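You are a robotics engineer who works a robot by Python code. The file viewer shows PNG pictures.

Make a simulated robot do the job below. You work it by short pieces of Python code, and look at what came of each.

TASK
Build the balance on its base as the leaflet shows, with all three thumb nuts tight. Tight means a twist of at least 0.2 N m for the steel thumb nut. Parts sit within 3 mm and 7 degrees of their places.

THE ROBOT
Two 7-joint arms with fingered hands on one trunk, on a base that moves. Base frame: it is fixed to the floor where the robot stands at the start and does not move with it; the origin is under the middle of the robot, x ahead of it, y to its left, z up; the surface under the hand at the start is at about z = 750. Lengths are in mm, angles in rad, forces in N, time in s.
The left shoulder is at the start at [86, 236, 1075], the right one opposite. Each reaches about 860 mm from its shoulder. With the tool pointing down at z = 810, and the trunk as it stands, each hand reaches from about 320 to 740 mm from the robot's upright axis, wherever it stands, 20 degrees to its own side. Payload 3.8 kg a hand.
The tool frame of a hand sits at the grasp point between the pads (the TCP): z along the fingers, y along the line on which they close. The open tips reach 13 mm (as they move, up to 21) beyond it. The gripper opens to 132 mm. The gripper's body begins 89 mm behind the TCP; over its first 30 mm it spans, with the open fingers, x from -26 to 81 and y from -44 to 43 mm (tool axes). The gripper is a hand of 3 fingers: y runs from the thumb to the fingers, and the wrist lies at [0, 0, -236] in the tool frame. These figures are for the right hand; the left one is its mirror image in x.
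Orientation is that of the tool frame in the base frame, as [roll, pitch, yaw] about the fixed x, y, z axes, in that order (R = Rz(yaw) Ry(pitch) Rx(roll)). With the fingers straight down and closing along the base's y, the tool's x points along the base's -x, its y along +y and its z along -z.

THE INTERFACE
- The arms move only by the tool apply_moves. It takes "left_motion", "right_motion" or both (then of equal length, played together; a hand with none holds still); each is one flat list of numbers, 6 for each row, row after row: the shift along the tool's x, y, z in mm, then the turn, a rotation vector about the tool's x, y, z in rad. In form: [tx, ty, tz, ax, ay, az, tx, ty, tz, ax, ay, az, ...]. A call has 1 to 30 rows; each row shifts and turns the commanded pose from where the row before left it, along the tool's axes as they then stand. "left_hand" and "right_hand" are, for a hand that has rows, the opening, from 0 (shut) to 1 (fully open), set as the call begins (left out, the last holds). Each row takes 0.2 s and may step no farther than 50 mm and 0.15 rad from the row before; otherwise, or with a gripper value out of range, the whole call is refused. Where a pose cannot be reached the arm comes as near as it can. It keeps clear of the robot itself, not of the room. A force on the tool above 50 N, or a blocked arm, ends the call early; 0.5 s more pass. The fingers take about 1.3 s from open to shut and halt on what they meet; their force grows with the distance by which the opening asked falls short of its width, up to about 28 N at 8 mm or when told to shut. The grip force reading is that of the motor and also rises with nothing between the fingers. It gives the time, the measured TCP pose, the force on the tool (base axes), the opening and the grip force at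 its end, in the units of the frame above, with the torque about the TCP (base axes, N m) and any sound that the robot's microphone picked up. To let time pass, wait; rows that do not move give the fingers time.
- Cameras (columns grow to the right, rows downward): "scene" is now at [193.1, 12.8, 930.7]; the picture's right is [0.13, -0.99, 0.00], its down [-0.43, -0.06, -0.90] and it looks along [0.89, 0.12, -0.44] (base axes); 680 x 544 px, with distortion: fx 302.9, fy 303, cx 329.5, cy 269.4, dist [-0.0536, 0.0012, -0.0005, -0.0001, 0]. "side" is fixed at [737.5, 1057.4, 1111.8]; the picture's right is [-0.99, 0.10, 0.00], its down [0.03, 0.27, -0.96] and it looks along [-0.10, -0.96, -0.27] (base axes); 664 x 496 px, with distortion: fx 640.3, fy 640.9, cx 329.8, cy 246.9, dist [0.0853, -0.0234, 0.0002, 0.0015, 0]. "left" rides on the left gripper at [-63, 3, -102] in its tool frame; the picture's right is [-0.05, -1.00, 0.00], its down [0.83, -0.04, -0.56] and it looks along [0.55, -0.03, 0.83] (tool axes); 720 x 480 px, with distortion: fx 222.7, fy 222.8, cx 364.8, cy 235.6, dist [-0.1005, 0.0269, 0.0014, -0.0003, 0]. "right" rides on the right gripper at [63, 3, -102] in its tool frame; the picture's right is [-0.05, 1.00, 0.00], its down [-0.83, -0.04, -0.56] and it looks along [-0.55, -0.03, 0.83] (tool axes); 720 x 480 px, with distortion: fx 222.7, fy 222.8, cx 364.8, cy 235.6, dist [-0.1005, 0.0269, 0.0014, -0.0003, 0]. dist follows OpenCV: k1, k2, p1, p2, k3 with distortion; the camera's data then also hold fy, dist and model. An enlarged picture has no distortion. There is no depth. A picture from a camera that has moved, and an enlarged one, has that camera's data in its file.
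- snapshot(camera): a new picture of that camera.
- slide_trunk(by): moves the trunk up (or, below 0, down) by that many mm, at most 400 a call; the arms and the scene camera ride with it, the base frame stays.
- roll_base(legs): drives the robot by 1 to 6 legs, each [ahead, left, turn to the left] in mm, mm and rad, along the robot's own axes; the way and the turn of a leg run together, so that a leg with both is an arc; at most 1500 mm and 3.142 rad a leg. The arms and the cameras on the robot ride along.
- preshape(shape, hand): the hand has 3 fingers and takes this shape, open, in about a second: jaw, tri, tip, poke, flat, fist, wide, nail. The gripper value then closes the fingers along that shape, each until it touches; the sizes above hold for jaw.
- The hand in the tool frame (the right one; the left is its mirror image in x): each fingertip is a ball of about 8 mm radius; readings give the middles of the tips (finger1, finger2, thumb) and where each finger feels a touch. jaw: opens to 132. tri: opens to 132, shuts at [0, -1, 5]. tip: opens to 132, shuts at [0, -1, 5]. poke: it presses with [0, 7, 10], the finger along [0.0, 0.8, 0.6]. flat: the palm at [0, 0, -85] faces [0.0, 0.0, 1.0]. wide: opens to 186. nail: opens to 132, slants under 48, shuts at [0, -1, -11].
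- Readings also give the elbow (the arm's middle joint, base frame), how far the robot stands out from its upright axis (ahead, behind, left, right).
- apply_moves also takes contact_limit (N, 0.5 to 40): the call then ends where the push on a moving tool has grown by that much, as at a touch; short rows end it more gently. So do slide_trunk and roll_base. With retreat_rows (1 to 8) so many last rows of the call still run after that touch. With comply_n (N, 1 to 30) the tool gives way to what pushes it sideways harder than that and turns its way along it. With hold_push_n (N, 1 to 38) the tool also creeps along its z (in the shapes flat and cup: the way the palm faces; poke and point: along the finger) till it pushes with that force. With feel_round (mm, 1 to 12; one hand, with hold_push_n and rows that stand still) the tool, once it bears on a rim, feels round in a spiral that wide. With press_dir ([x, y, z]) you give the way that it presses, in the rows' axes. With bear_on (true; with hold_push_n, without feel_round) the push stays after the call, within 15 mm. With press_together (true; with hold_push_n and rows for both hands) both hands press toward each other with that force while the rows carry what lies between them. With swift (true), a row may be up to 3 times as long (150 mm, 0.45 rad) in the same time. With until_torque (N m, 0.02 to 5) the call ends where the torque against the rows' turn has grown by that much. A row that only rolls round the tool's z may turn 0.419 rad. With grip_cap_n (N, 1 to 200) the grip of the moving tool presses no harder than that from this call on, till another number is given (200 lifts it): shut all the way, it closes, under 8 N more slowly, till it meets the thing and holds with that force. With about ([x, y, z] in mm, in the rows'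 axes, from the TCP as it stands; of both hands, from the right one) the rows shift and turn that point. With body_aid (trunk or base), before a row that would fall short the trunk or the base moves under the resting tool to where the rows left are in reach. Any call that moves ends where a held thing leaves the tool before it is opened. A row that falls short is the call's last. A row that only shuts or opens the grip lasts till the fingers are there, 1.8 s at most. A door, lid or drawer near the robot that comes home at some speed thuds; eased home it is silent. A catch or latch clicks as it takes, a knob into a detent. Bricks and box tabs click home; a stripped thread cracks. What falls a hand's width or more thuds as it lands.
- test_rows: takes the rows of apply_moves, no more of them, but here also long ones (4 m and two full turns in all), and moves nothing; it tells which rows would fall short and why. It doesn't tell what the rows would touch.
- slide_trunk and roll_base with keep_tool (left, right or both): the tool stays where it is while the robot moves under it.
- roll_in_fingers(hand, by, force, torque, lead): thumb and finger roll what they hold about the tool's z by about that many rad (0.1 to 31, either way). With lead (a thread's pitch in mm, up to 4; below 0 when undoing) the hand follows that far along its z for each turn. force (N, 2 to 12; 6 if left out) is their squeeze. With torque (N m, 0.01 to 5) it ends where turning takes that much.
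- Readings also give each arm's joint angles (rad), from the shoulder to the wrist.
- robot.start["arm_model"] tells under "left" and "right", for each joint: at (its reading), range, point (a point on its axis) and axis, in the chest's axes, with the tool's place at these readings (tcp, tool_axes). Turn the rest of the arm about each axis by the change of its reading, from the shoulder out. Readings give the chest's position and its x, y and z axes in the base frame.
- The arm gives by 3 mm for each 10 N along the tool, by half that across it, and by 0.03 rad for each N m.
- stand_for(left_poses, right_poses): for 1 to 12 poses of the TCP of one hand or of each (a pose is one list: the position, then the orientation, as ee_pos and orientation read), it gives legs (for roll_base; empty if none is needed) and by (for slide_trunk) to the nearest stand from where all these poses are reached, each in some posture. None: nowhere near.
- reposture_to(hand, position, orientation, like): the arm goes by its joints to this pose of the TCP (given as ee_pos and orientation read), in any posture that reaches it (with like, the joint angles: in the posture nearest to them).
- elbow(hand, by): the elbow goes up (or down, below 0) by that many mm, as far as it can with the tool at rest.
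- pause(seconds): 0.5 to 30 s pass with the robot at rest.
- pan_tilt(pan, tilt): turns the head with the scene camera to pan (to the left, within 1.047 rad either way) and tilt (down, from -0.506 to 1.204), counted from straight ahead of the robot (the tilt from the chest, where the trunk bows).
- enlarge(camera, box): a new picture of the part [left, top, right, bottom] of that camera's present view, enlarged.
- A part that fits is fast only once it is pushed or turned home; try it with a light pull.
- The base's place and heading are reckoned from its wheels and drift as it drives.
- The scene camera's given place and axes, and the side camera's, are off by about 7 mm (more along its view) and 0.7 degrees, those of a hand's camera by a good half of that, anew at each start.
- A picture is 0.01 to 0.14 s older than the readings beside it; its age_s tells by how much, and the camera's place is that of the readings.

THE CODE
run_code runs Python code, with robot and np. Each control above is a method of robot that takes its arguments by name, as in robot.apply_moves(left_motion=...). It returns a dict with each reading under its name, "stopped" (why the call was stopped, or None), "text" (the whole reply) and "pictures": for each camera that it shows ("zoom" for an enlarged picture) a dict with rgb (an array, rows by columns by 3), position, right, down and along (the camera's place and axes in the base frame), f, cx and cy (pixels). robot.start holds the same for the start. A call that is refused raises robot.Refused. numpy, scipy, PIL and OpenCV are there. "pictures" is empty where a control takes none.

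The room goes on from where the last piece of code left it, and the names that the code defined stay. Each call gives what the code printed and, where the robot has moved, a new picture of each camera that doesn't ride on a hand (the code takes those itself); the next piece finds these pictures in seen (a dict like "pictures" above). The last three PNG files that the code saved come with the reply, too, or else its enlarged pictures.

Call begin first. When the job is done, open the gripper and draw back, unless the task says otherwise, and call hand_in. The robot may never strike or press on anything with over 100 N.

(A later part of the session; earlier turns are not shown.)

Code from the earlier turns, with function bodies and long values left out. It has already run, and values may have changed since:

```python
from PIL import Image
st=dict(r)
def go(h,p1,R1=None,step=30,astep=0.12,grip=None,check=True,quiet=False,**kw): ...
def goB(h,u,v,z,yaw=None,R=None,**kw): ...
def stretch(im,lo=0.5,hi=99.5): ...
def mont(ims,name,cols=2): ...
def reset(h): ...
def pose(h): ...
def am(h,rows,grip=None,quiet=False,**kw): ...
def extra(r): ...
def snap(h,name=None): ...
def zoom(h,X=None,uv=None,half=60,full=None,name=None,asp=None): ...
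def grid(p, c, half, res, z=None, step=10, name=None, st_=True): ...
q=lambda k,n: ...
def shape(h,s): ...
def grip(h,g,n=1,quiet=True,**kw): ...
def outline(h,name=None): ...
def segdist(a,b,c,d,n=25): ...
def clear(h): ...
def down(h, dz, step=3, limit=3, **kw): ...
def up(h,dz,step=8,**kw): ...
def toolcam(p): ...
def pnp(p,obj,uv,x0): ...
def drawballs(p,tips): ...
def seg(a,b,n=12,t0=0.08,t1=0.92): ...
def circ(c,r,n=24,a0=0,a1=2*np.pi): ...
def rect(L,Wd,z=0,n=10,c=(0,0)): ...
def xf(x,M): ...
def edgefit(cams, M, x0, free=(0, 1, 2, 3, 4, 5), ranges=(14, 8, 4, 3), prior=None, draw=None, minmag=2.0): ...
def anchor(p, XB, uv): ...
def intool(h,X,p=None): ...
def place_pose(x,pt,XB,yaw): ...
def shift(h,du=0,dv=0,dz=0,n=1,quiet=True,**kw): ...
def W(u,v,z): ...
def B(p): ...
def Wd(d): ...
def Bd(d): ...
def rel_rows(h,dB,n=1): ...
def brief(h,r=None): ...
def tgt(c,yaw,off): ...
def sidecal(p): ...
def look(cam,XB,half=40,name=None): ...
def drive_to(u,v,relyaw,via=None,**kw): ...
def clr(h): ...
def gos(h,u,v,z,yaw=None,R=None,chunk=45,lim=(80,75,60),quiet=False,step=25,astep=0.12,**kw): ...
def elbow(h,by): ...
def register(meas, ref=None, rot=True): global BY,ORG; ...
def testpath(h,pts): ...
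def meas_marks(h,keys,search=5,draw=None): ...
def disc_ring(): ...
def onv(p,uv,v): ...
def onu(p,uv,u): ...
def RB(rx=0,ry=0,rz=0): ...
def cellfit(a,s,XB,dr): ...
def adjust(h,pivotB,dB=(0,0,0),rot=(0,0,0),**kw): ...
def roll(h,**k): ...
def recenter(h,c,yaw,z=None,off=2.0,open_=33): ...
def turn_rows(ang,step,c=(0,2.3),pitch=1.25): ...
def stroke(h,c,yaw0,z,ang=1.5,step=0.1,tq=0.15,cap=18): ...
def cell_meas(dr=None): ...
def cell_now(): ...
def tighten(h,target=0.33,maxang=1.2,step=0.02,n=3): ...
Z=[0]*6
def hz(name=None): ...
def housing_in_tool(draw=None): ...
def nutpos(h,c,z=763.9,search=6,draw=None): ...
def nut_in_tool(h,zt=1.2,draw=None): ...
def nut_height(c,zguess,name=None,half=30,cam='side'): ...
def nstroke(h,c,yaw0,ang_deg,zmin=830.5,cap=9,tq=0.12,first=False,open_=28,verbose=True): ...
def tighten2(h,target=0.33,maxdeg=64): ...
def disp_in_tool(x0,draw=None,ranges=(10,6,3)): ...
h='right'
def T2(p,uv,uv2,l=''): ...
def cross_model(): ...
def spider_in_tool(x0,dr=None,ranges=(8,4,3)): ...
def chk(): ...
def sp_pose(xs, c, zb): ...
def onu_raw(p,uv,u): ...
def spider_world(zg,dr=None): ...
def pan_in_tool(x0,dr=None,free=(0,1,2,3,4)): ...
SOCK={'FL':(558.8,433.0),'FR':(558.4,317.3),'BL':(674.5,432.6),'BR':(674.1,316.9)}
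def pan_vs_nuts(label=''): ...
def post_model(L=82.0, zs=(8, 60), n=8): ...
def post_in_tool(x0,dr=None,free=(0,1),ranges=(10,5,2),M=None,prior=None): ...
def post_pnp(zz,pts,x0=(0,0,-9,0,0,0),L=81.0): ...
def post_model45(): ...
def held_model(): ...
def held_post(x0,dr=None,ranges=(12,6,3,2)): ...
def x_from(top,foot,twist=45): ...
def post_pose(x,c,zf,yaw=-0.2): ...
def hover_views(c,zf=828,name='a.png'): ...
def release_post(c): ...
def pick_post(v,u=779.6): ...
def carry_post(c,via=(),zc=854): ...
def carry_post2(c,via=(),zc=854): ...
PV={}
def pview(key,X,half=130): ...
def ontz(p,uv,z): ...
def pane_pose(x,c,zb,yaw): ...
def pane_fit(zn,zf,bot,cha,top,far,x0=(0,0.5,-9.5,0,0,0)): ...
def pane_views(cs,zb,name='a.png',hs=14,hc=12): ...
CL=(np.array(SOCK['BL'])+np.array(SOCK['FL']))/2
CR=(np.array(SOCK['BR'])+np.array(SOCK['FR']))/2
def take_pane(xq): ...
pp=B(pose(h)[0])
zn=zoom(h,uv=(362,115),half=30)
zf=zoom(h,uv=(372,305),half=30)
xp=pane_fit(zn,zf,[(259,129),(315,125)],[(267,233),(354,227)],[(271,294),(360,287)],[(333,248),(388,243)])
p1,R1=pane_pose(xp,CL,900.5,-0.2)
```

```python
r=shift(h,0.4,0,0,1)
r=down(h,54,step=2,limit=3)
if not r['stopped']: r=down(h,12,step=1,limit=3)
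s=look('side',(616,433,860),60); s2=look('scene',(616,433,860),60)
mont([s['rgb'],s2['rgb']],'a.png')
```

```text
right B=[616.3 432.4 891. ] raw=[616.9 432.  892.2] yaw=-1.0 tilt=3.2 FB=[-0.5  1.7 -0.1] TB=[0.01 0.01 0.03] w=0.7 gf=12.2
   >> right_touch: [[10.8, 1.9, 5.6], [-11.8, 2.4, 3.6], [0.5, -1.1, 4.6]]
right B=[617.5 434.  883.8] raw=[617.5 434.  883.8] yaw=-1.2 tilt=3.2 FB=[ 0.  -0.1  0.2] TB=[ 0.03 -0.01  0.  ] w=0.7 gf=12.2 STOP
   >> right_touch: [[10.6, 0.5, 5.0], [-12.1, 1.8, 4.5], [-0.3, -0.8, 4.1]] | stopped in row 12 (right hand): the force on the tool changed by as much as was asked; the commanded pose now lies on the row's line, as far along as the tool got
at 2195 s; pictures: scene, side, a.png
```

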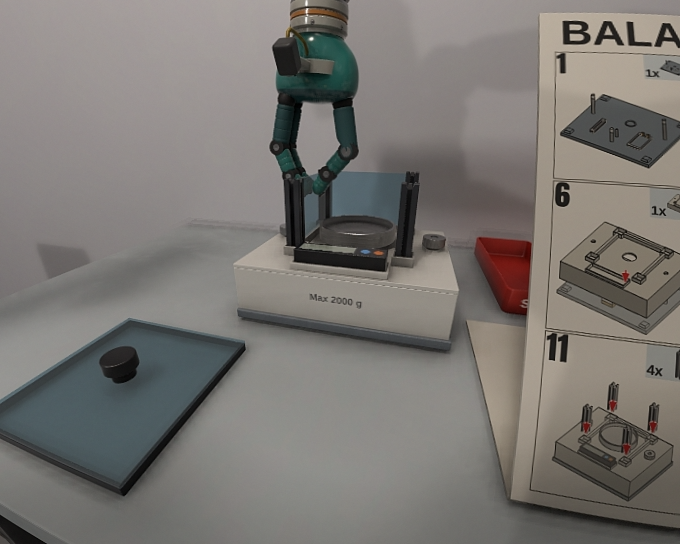

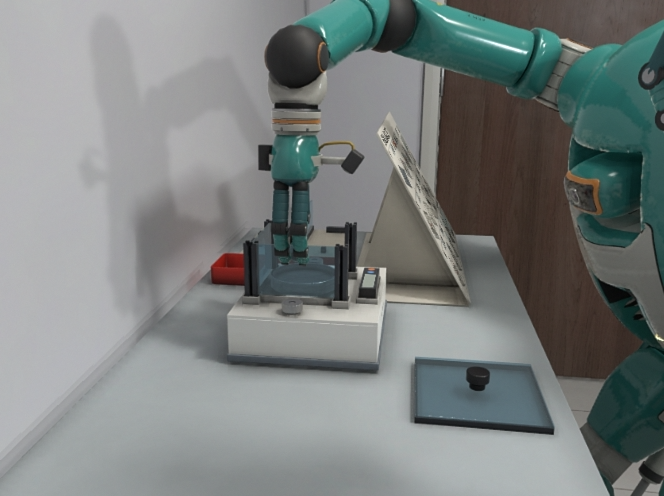

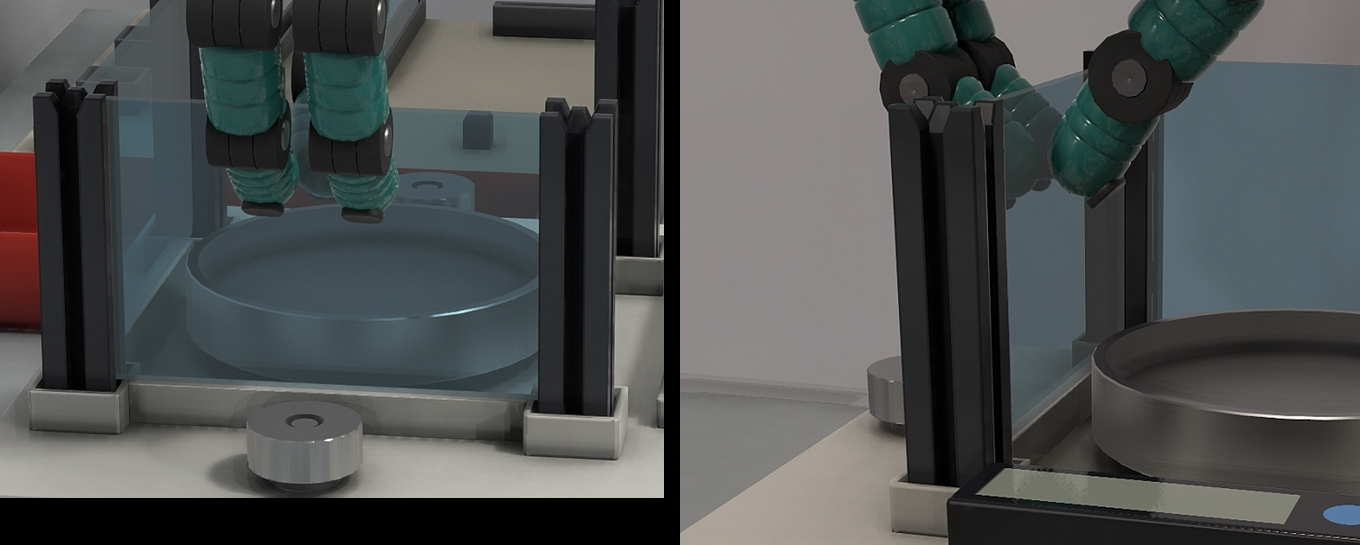

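```python
r=am(h,[Z]*5,hold_push_n=4,quiet=True); brief(h,r); extra(r)
r=grip(h,18/132,n=4,grip_cap_n=200); extra(r); reset(h)
r=up(h,52,step=5)
s=look('side',(616,433,860),60); s3=look('side',(640,433,826),30)
gos(h,722,235,940,0,quiet=True)
gos(h,722,200,940,-90,quiet=True)
gos(h,690.3,-118.6,880,-90)
r=goB(h,690.3,-118.6,840,-90,step=8); print(clear(h))
z1=zoom(h,uv=(362,115),half=30); z3=zoom(h,uv=(368,270),half=30)
mont([stretch(z1['rgb']),stretch(z3['rgb']),s['rgb'],stretch(s3['rgb'])],'a.png')
```

```text
right B=[617.5 434.2 883.5] raw=[617.5 434.2 883.5] yaw=-1.2 tilt=3.3 FB=[-0.2 -0.1  4.6] TB=[0.02 0.   0.  ] w=0.6 gf=11.3
   >> left_mean force: [0.09, -0.15, -0.15] | right_mean force: [-0.04, 0.06, 3.31] | right_touch: [[11.1, 1.3, 3.8], [-11.7, 2.5, 4.4], [0.2, -0.9, 3.8]]
   >> left_mean force: [-0.33, -0.15, 0.06] | right_mean force: [0.19, 0.0, 0.44]
right B=[617.8 433.  934.3] raw=[618.1 431.7 933.1] yaw=-1.3 tilt=3.2 FB=[-1.   0.7  0.9] TB=[ 0.01 -0.02 -0.01] w=18.4 gf=0.0
right B=[ 690.4 -118.6  880. ] raw=[ 691.1 -119.1  880.6] yaw=-90.0 tilt=0.1 FB=[-1.   0.3 -0.3] TB=[-0.02  0.01 -0.01] w=18.4 gf=0.0
   min clearance [188. 130. 162.] now [199. 130. 162.] elbow [ 407. -196. 1176.]
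right B=[ 690.3 -118.6  840. ] raw=[ 690.  -118.4  839.8] yaw=-90.0 tilt=0.0 FB=[ 0.3  0.7 -0.4] TB=[-0.    0.02 -0.03] w=18.4 gf=0.0
leaflet top to axes: upper arm 188 forearm 106 hand 162; elbow [ 416. -193. 1168.]
at 2219 s; pictures: scene, side, a.png
```

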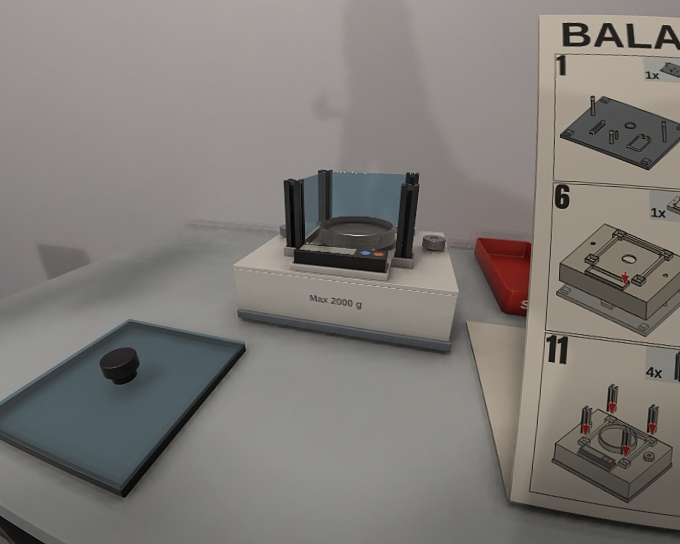

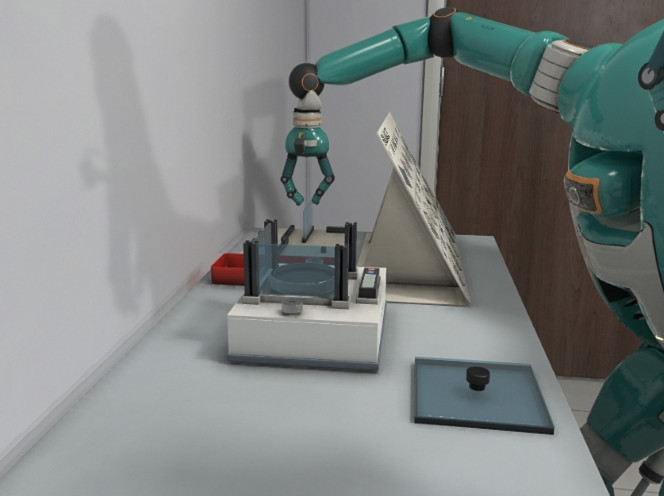

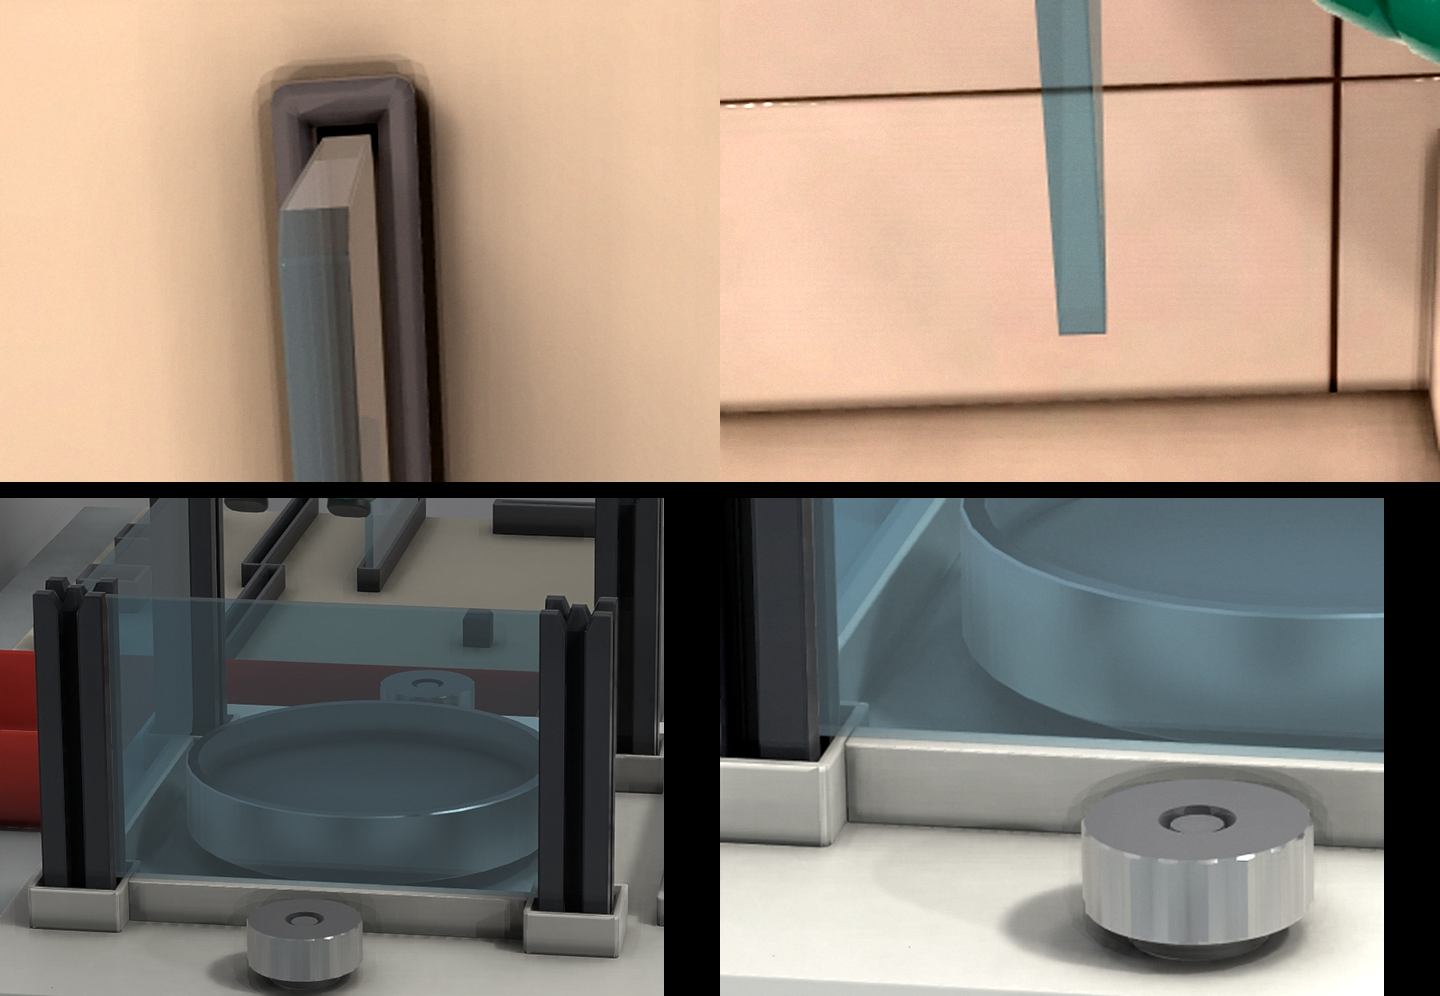

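```python
xq=pane_fit(z1,z3,[(323,138),(371,135)],[(280,210),(349,207)],[(280,257),(350,254)],[(339,335),(386,334)],x0=(0,0,19,0,0,0))
zn,zf=take_pane(xq); print(clear(h))
```

```text
pane [-0.6  -0.76 15.21] [ 0.04 -0.09  0.25] bottom mid [-0.71 -0.8  83.21] res 2.8
right B=[ 689.3 -119.2  815.1] raw=[ 691.2 -118.6  815. ] yaw=-90.0 tilt=0.1 FB=[-0.1 -0.  -0.1] TB=[-0.02 -0.03  0.  ] w=18.4 gf=0.0
  w 7.5 gf 0.0 [[11.1, 1.3, 3.8], [-11.7, 2.5, 4.4], [0.2, -0.9, 3.8]] [-0.   0.1 -0.1]
  w 0.0 gf 11.8 [[11.9, 0.4, 4.7], [-12.1, 1.1, 4.9], [-0.6, -1.5, 3.4]] [-0.2  0.1  1. ]
[[11.7, 7.0, 4.8], [-11.8, 7.0, 4.4], [-0.4, -8.1, 3.4]]
right B=[ 689.3 -119.2  819. ] raw=[ 689.  -119.4  817.2] yaw=-90.1 tilt=0.0 FB=[-0.   0.2 -0.6] TB=[0. 0. 0.] w=0.0 gf=12.5
   >> right_touch: [[11.8, 1.5, 4.9], [-12.2, 0.6, 5.6], [0.4, -2.2, 4.5]]
  w 0.0 gf 12.6 [[11.9, 1.2, 5.7], [-11.8, 1.5, 5.5], [0.1, -1.9, 3.3]] [ 1.5 -0.4 -0.5]
right B=[ 689.4 -119.1  830.9] raw=[ 690.3 -117.9  830.5] yaw=-90.1 tilt=0.1 FB=[ 0.1  0.4 -0.7] TB=[-0.01 -0.   -0.02] w=0.0 gf=11.2
   >> right_touch: [[10.4, 0.1, 4.5], [-11.5, 1.3, 5.1], [-0.4, -2.6, 3.8]]
  w 0.0 gf 12.1 [[11.3, 0.8, 5.4], [-12.1, 1.6, 5.2], [0.2, -2.0, 3.9]] [ 0.9 -0.1  0. ]
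[[11.7, 7.0, 4.8], [-11.8, 7.0, 4.4], [-0.4, -8.1, 3.4]]
  w 0.0 gf 11.8 [[10.3, 0.7, 3.6], [-12.1, 2.2, 5.0], [-0.4, -2.5, 4.9]] [ 0.1  0.2 -1.4]
[[11.7, 7.0, 4.8], [-11.8, 7.0, 4.4], [-0.4, -8.1, 3.4]]
leaflet top to axes: upper arm 185 forearm 100 hand 161; elbow [ 417. -193. 1165.]
at 2240 s; pictures: scene, side, a.png
```

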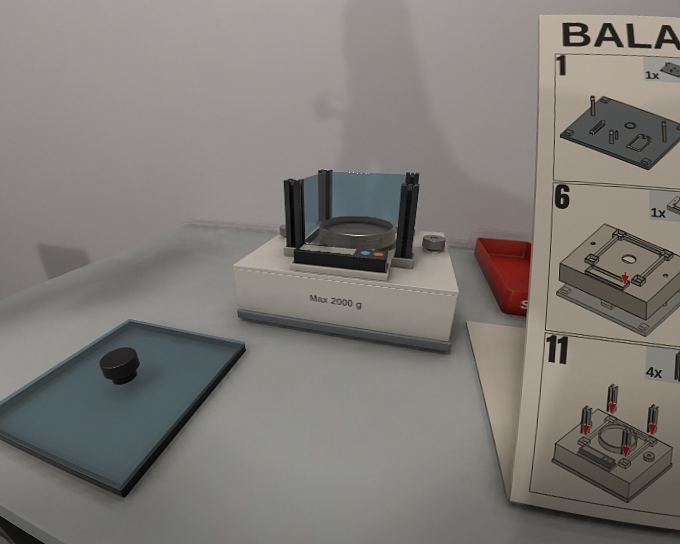

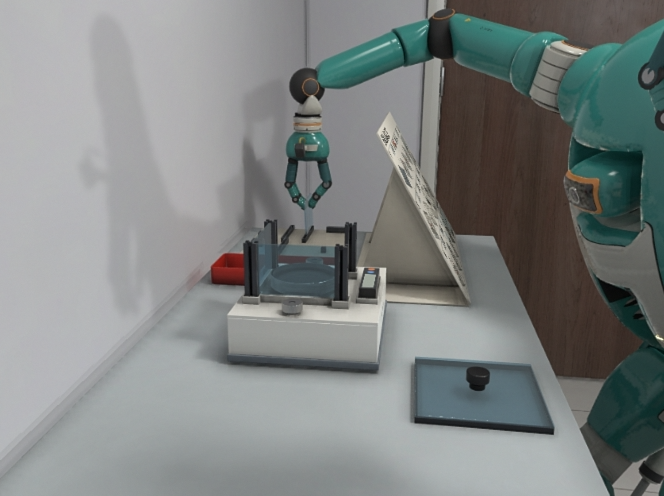

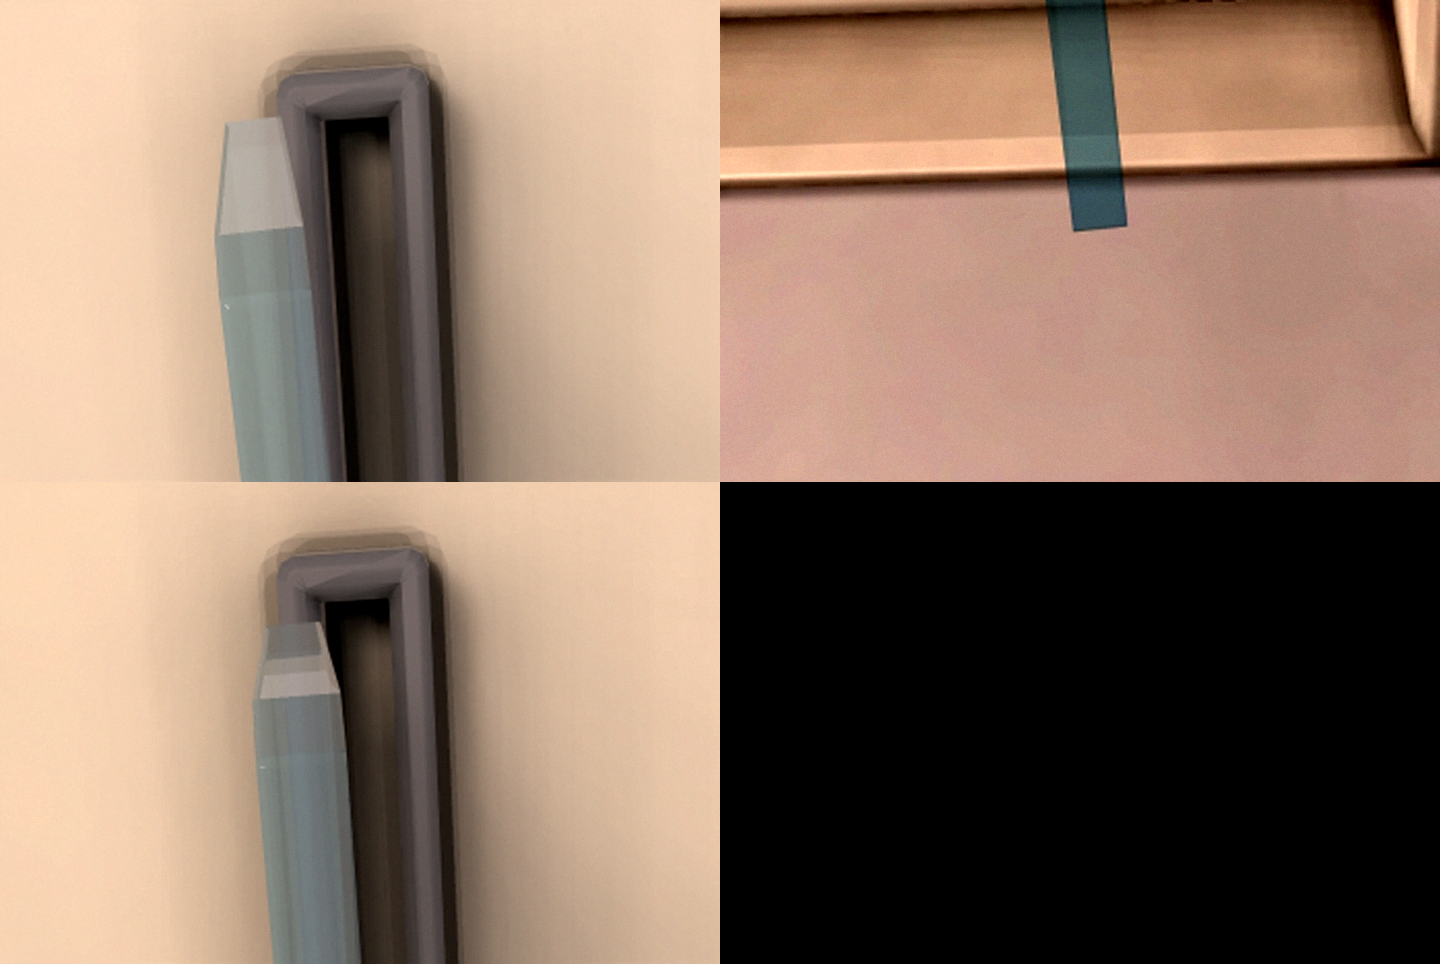

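```python
ims=[]
for i in range(3):
    r=am(h,[Z]*20,quiet=True); chk(); print(st['right_fingertips'])
    ims.append(zoom(h,uv=(362,115),half=30))
zf=zoom(h,uv=(372,305),half=30); zn=ims[-1]
mont([stretch(i['rgb']) for i in ims+[zf]],'a.png')
```

```text
w 0.0 gf 12.2 [[11.4, 1.5, 4.3], [-11.6, 1.0, 4.8], [0.4, -2.3, 4.3]] [ 0.1  0.  -0.2]
[[11.7, 7.0, 4.8], [-11.8, 7.0, 4.4], [-0.4, -8.1, 3.4]]
  w 0.0 gf 11.8 [[10.7, 1.2, 5.3], [-12.4, 1.5, 4.8], [-0.8, -2.6, 4.0]] [ 0.4 -0.4  0.1]
[[11.7, 7.0, 4.8], [-11.8, 7.0, 4.4], [-0.4, -8.1, 3.4]]
  w 0.0 gf 12.0 [[10.6, 0.5, 5.2], [-12.0, 1.0, 6.0], [0.1, -1.5, 3.6]] [-1.1  0.4 -0.5]
[[11.7, 7.0, 4.8], [-11.8, 7.0, 4.4], [-0.4, -8.1, 3.4]]
at 2252 s; pictures: scene, side, a.png
```

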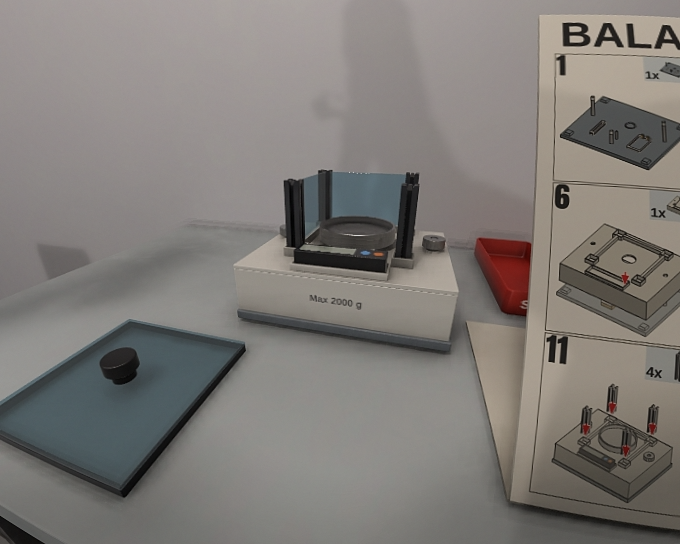

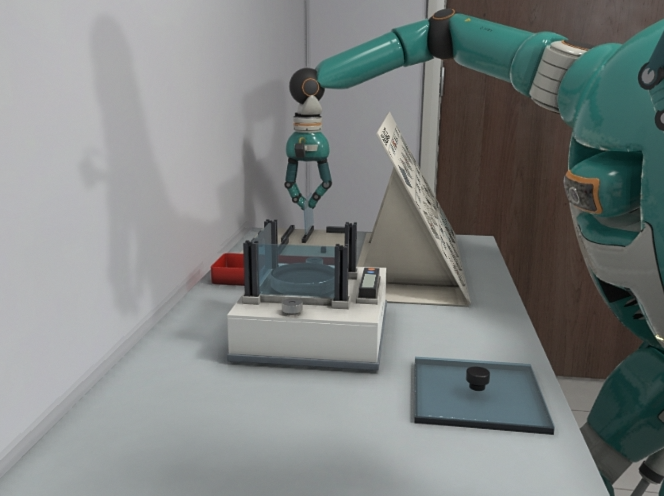

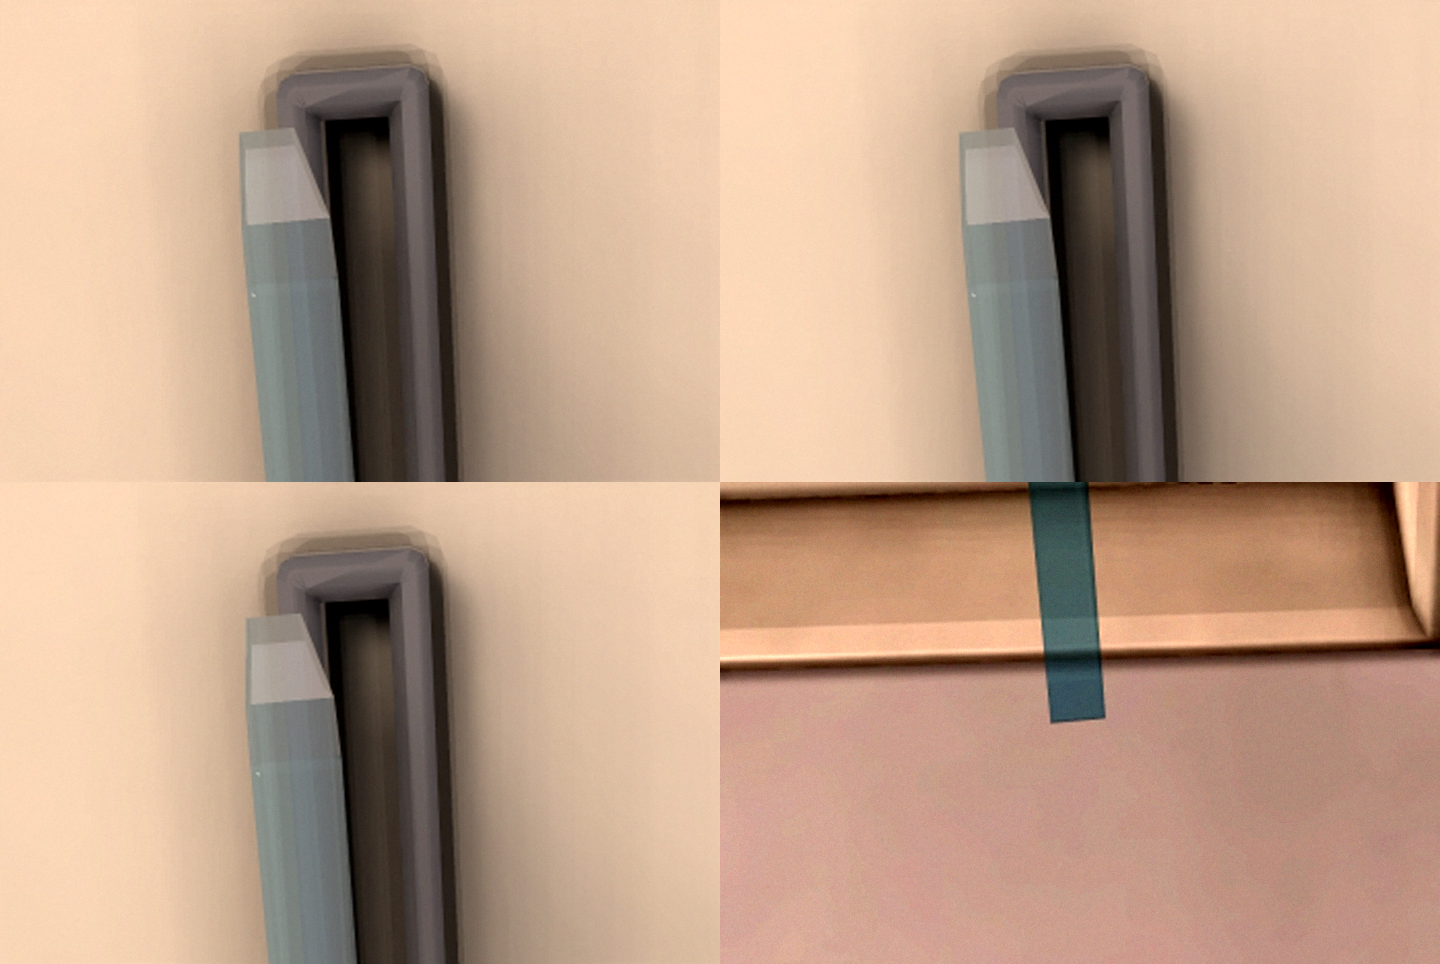

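```python
xp=pane_fit(zn,zf,[(246,136),(301,131)],[(246,222),(333,215)],[(249,282),(340,275)],[(331,241),(385,236)])
r=up(h,20,step=4); pp=B(pose(h)[0])
r=gos(h,pp[0]+15,pp[1],925,-90,step=9,chunk=90,quiet=True); chk()
r=gos(h,728,225,975,-90,step=12,chunk=90); chk()
r=gos(h,718,270,975,0,astep=0.07); chk()
p1,R1=pane_pose(xp,CR+[-0.8,0],914,-0.3); r=gos(h,*B(p1),R=R1,step=11,chunk=50); chk()
zn=zoom(h,uv=(362,115),half=30); zf=zoom(h,uv=(372,305),half=30)
mont([stretch(zn['rgb']),stretch(zf['rgb'])],'a.png')
```

```text
pane [  0.77   0.56 -10.01] [ 3.27  0.01 -0.82] bottom mid [ 0.76 -3.32 57.88] res 2.9
right B=[ 689.5 -119.   850.9] raw=[ 691.3 -117.6  850.1] yaw=-90.1 tilt=0.1 FB=[ 0.7  0.6 -0.1] TB=[0.01 0.02 0.04] w=0.0 gf=12.0
   >> right_touch: [[11.2, 1.4, 5.3], [-12.2, 1.5, 5.2], [0.4, -1.7, 3.3]]
  w 0.0 gf 11.9 [[11.2, 1.4, 5.3], [-12.2, 1.5, 5.2], [0.4, -1.7, 3.3]] [ 0.3  0.3 -0.3]
right B=[727.8 225.  975. ] raw=[725.1 224.8 974.9] yaw=-90.0 tilt=0.1 FB=[ 0.4 -0.2  0.1] TB=[ 0.01  0.02 -0.02] w=0.0 gf=11.7
   min clearance [192. 170. 182.] now [192. 204. 197.] elbow [ 516.   12. 1223.]
  w 0.0 gf 11.7 [[11.2, 1.4, 5.3], [-12.2, 1.5, 5.2], [0.4, -1.7, 3.3]] [ 0.4 -0.2  0.1]
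right B=[718.  269.9 975.1] raw=[718.  268.7 976.3] yaw=0.0 tilt=0.1 FB=[-0.6 -0.8  0. ] TB=[-0.02  0.01 -0.04] w=0.0 gf=12.1
   min clearance [172. 185. 191.] now [172. 185. 191.] elbow [ 527.   37. 1203.]
  w 0.0 gf 12.1 [[11.2, 1.4, 5.3], [-12.2, 1.5, 5.2], [0.4, -1.7, 3.3]] [-0.6 -0.8  0. ]
right B=[616.1 317.1 972.1] raw=[614.9 317.6 973. ] yaw=-1.1 tilt=3.2 FB=[-0.2  0.1 -0.3] TB=[ 0.04 -0.02 -0.01] w=0.0 gf=12.2
   min clearance [183. 196. 116.] now [193. 203. 116.] elbow [ 517.   24. 1226.]
  w 0.0 gf 12.2 [[11.2, 1.4, 5.3], [-12.2, 1.5, 5.2], [0.4, -1.7, 3.3]] [-0.2  0.1 -0.3]
at 2273 s; pictures: scene, side, a.png
```

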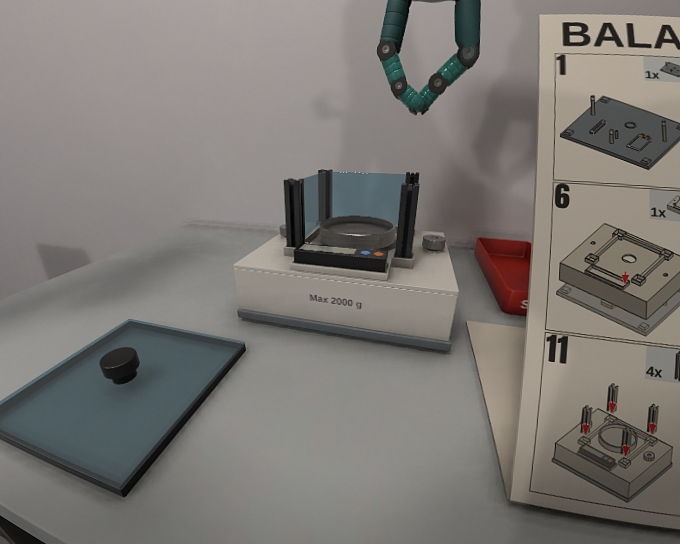

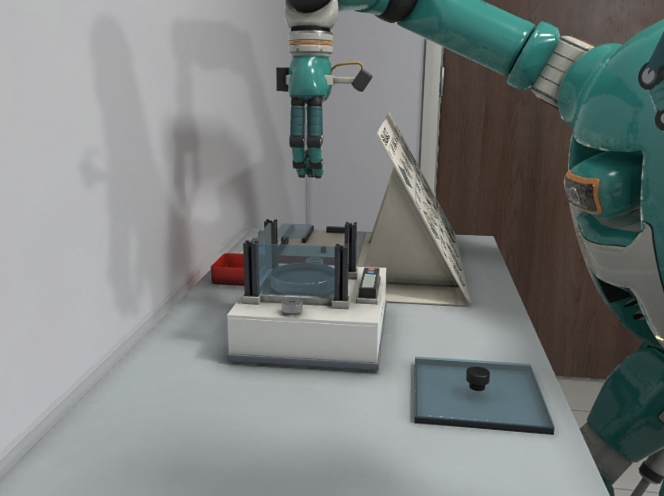

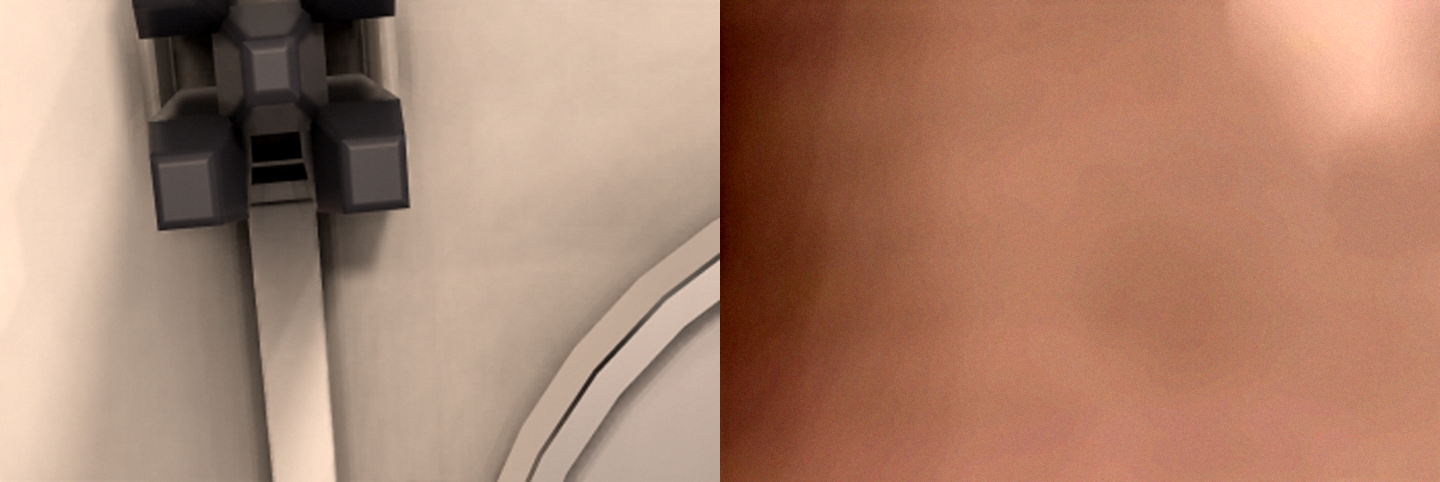

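```python
s=look('side',(700,-120,780),45)
r=grip(h,30/132,n=2,grip_cap_n=200)
gos(h,718,260,965,0,quiet=True)
gos(h,735,-100,930,0)
f=snap(h); z=zoom(h,X=W(700,-120,760),half=110)
mont([s['rgb'],stretch(f['rgb']),stretch(z['rgb'])],'a.png')
```

```text
right B=[ 735.  -100.2  930.1] raw=[ 734.7 -102.3  930.7] yaw=-0.0 tilt=0.4 FB=[-0.  -0.3  0.3] TB=[-0.01 -0.    0.02] w=29.7 gf=0.1
   min clearance [173. 152. 192.] now [176. 152. 206.] elbow [ 443. -167. 1173.]
at 2284 s; pictures: scene, side, a.png
```

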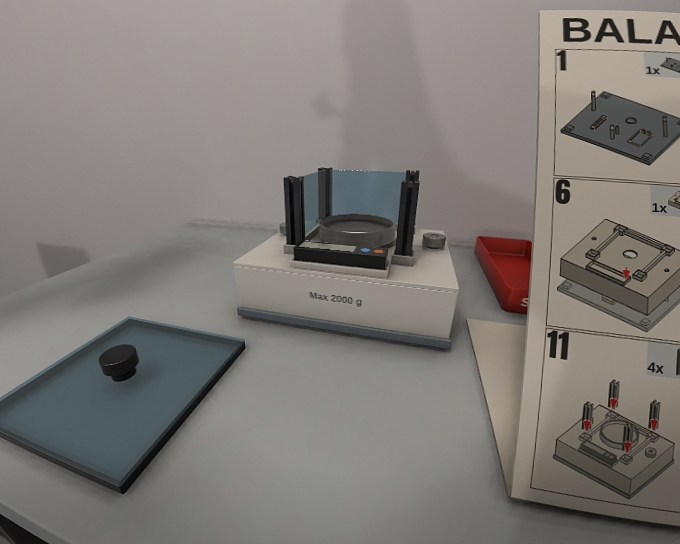

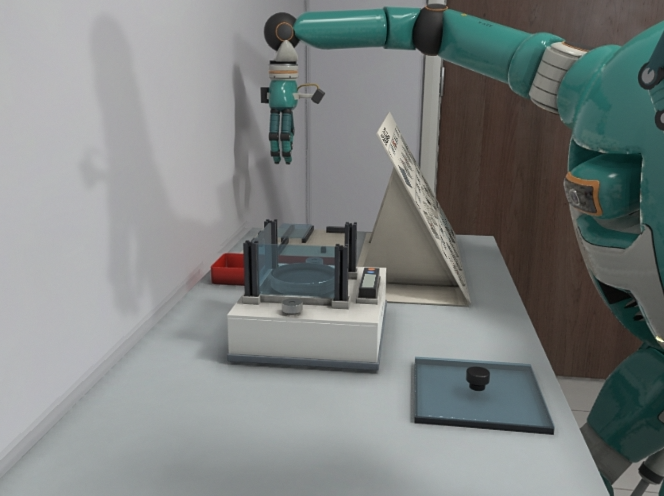

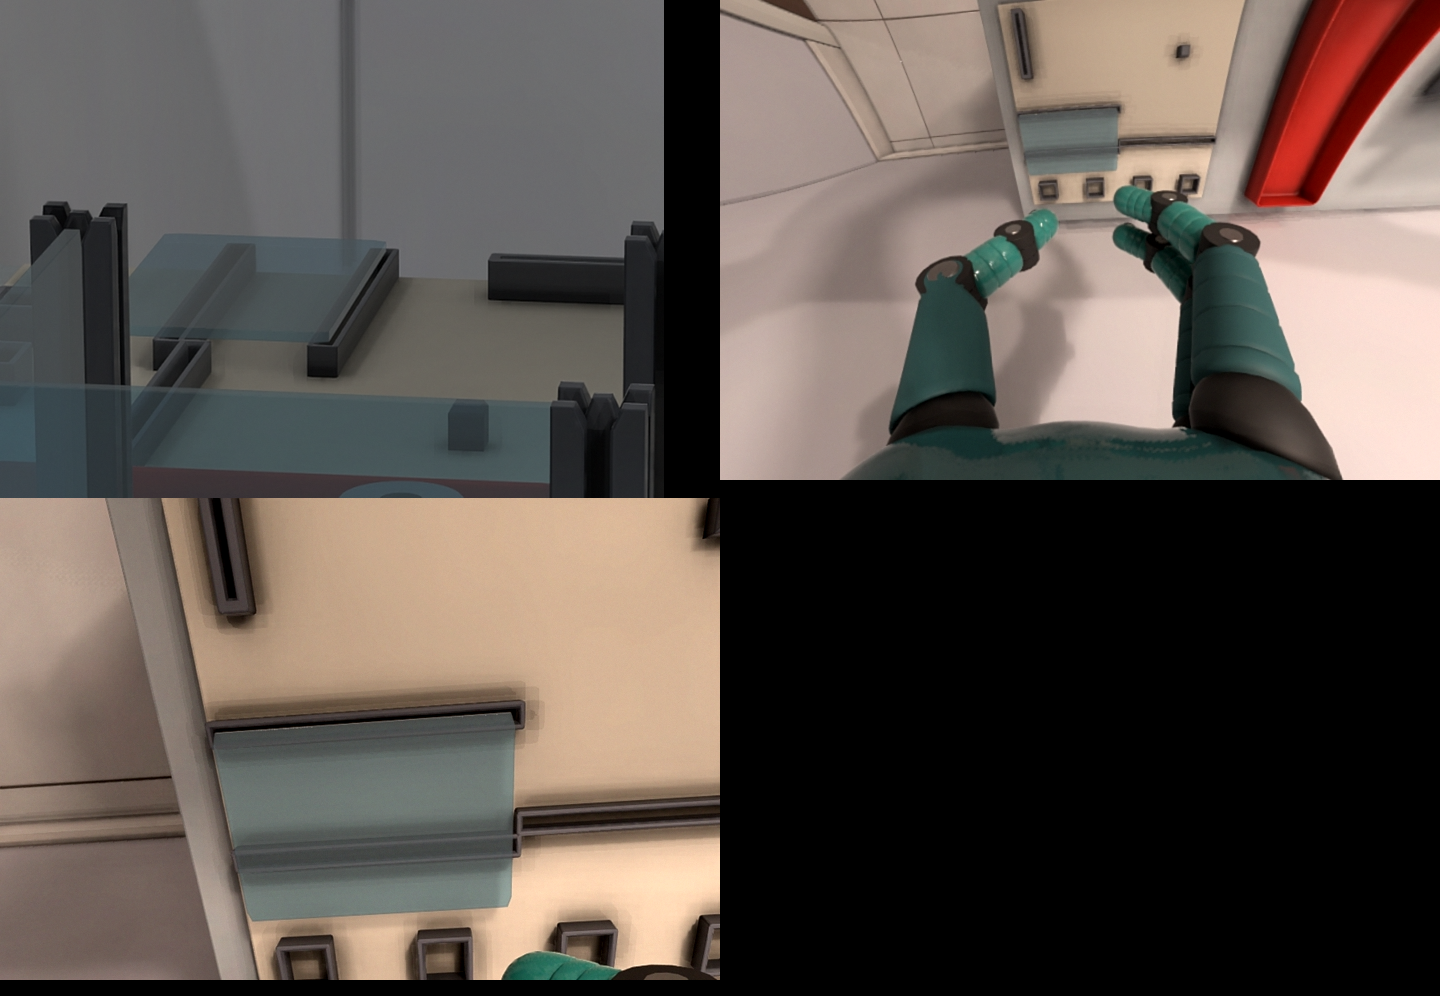

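```python
PV['d1']=z
gos(h,745,-120,850,0)
PV['d2']=zoom(h,X=W(728,-120,760),half=125)
g=grid(PV['d2'],(730,-120,763),(75,65),0.15)
Image.fromarray(g).save('a.png')
```

```text
right B=[ 744.9 -120.   850.1] raw=[ 744.1 -120.2  850.7] yaw=0.0 tilt=0.3 FB=[-0.2  0.3 -0.4] TB=[0.03 0.01 0.01] w=29.7 gf=0.0
   min clearance [149. 112. 212.] now [149. 112. 217.] elbow [ 457. -163. 1148.]
at 2286 s; pictures: scene, side, a.png
```

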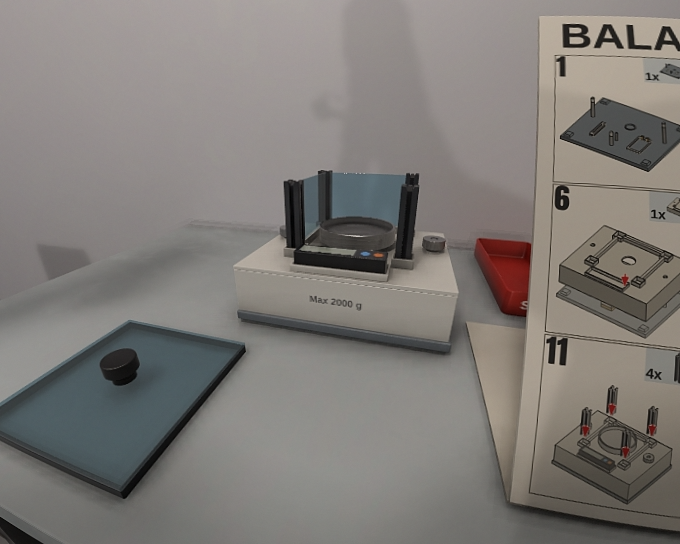

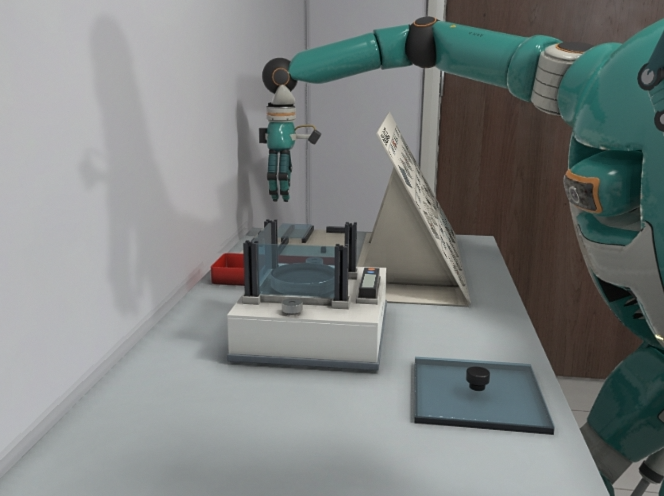

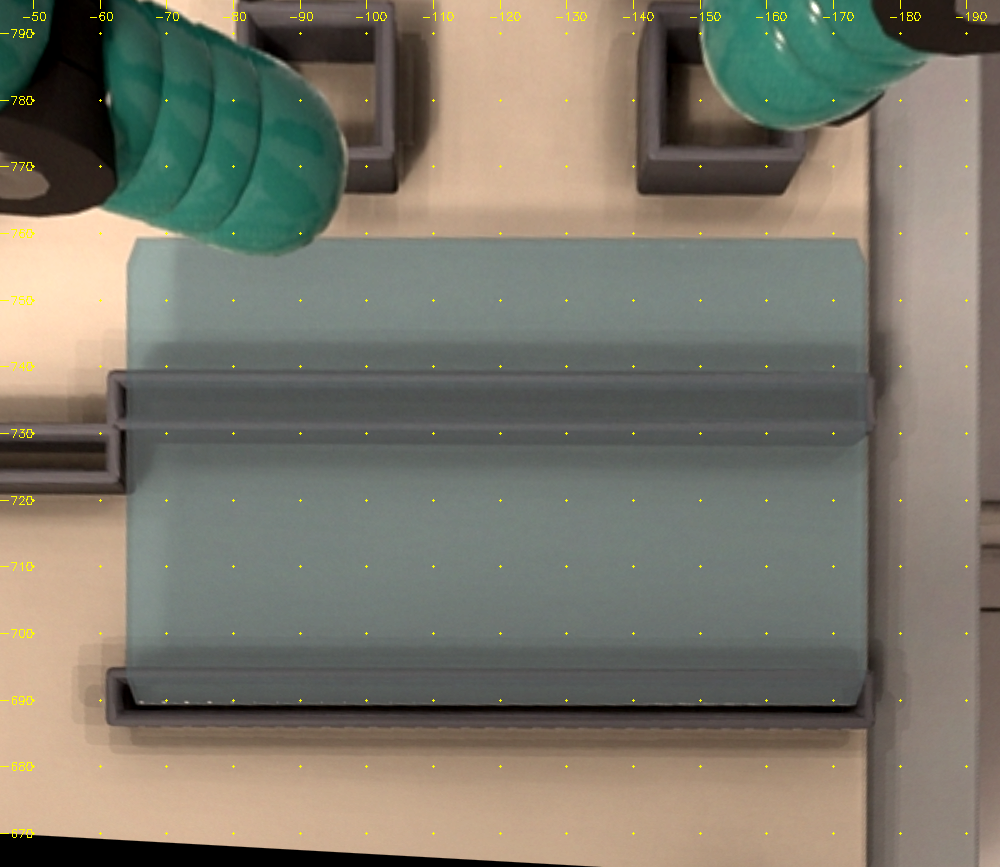

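```python
gos(h,725,-121,865,0,quiet=True)
r=elbow(h,70); print(clear(h))
gos(h,725,-121,865,90)
ims=[]
for w in (30,50,70):
    r=grip(h,w/132,n=3); print(st['right_fingertips'])
    ims.append(stretch(look('side',(725,-121,875),36)['rgb']))
mont(ims,'a.png')
```

```text
   >> right hand out of reach, approached as far as the arm can: row 1
leaflet top to axes: upper arm 198 forearm 142 hand 197; elbow [ 443. -157. 1197.]
leaflet top to axes: upper arm 198 forearm 142 hand 197; elbow [ 443. -157. 1197.]
right B=[ 724.9 -121.   865.1] raw=[ 724.1 -120.8  866.2] yaw=90.0 tilt=0.1 FB=[ 0.9  0.4 -0.4] TB=[-0.05  0.02 -0.01] w=29.7 gf=0.1
   min clearance [175. 126. 197.] now [177. 128. 197.] elbow [ 438. -174. 1171.]
[[12.1, 22.7, 5.2], [-12.1, 23.3, 5.0], [-0.5, -24.1, 4.8]]
[[11.9, 32.8, 4.7], [-11.9, 33.4, 4.9], [-0.9, -34.1, 4.1]]
[[12.0, 42.3, 5.7], [-12.3, 41.7, 5.2], [0.0, -43.9, 4.2]]
at 2296 s; pictures: scene, side, a.png
```

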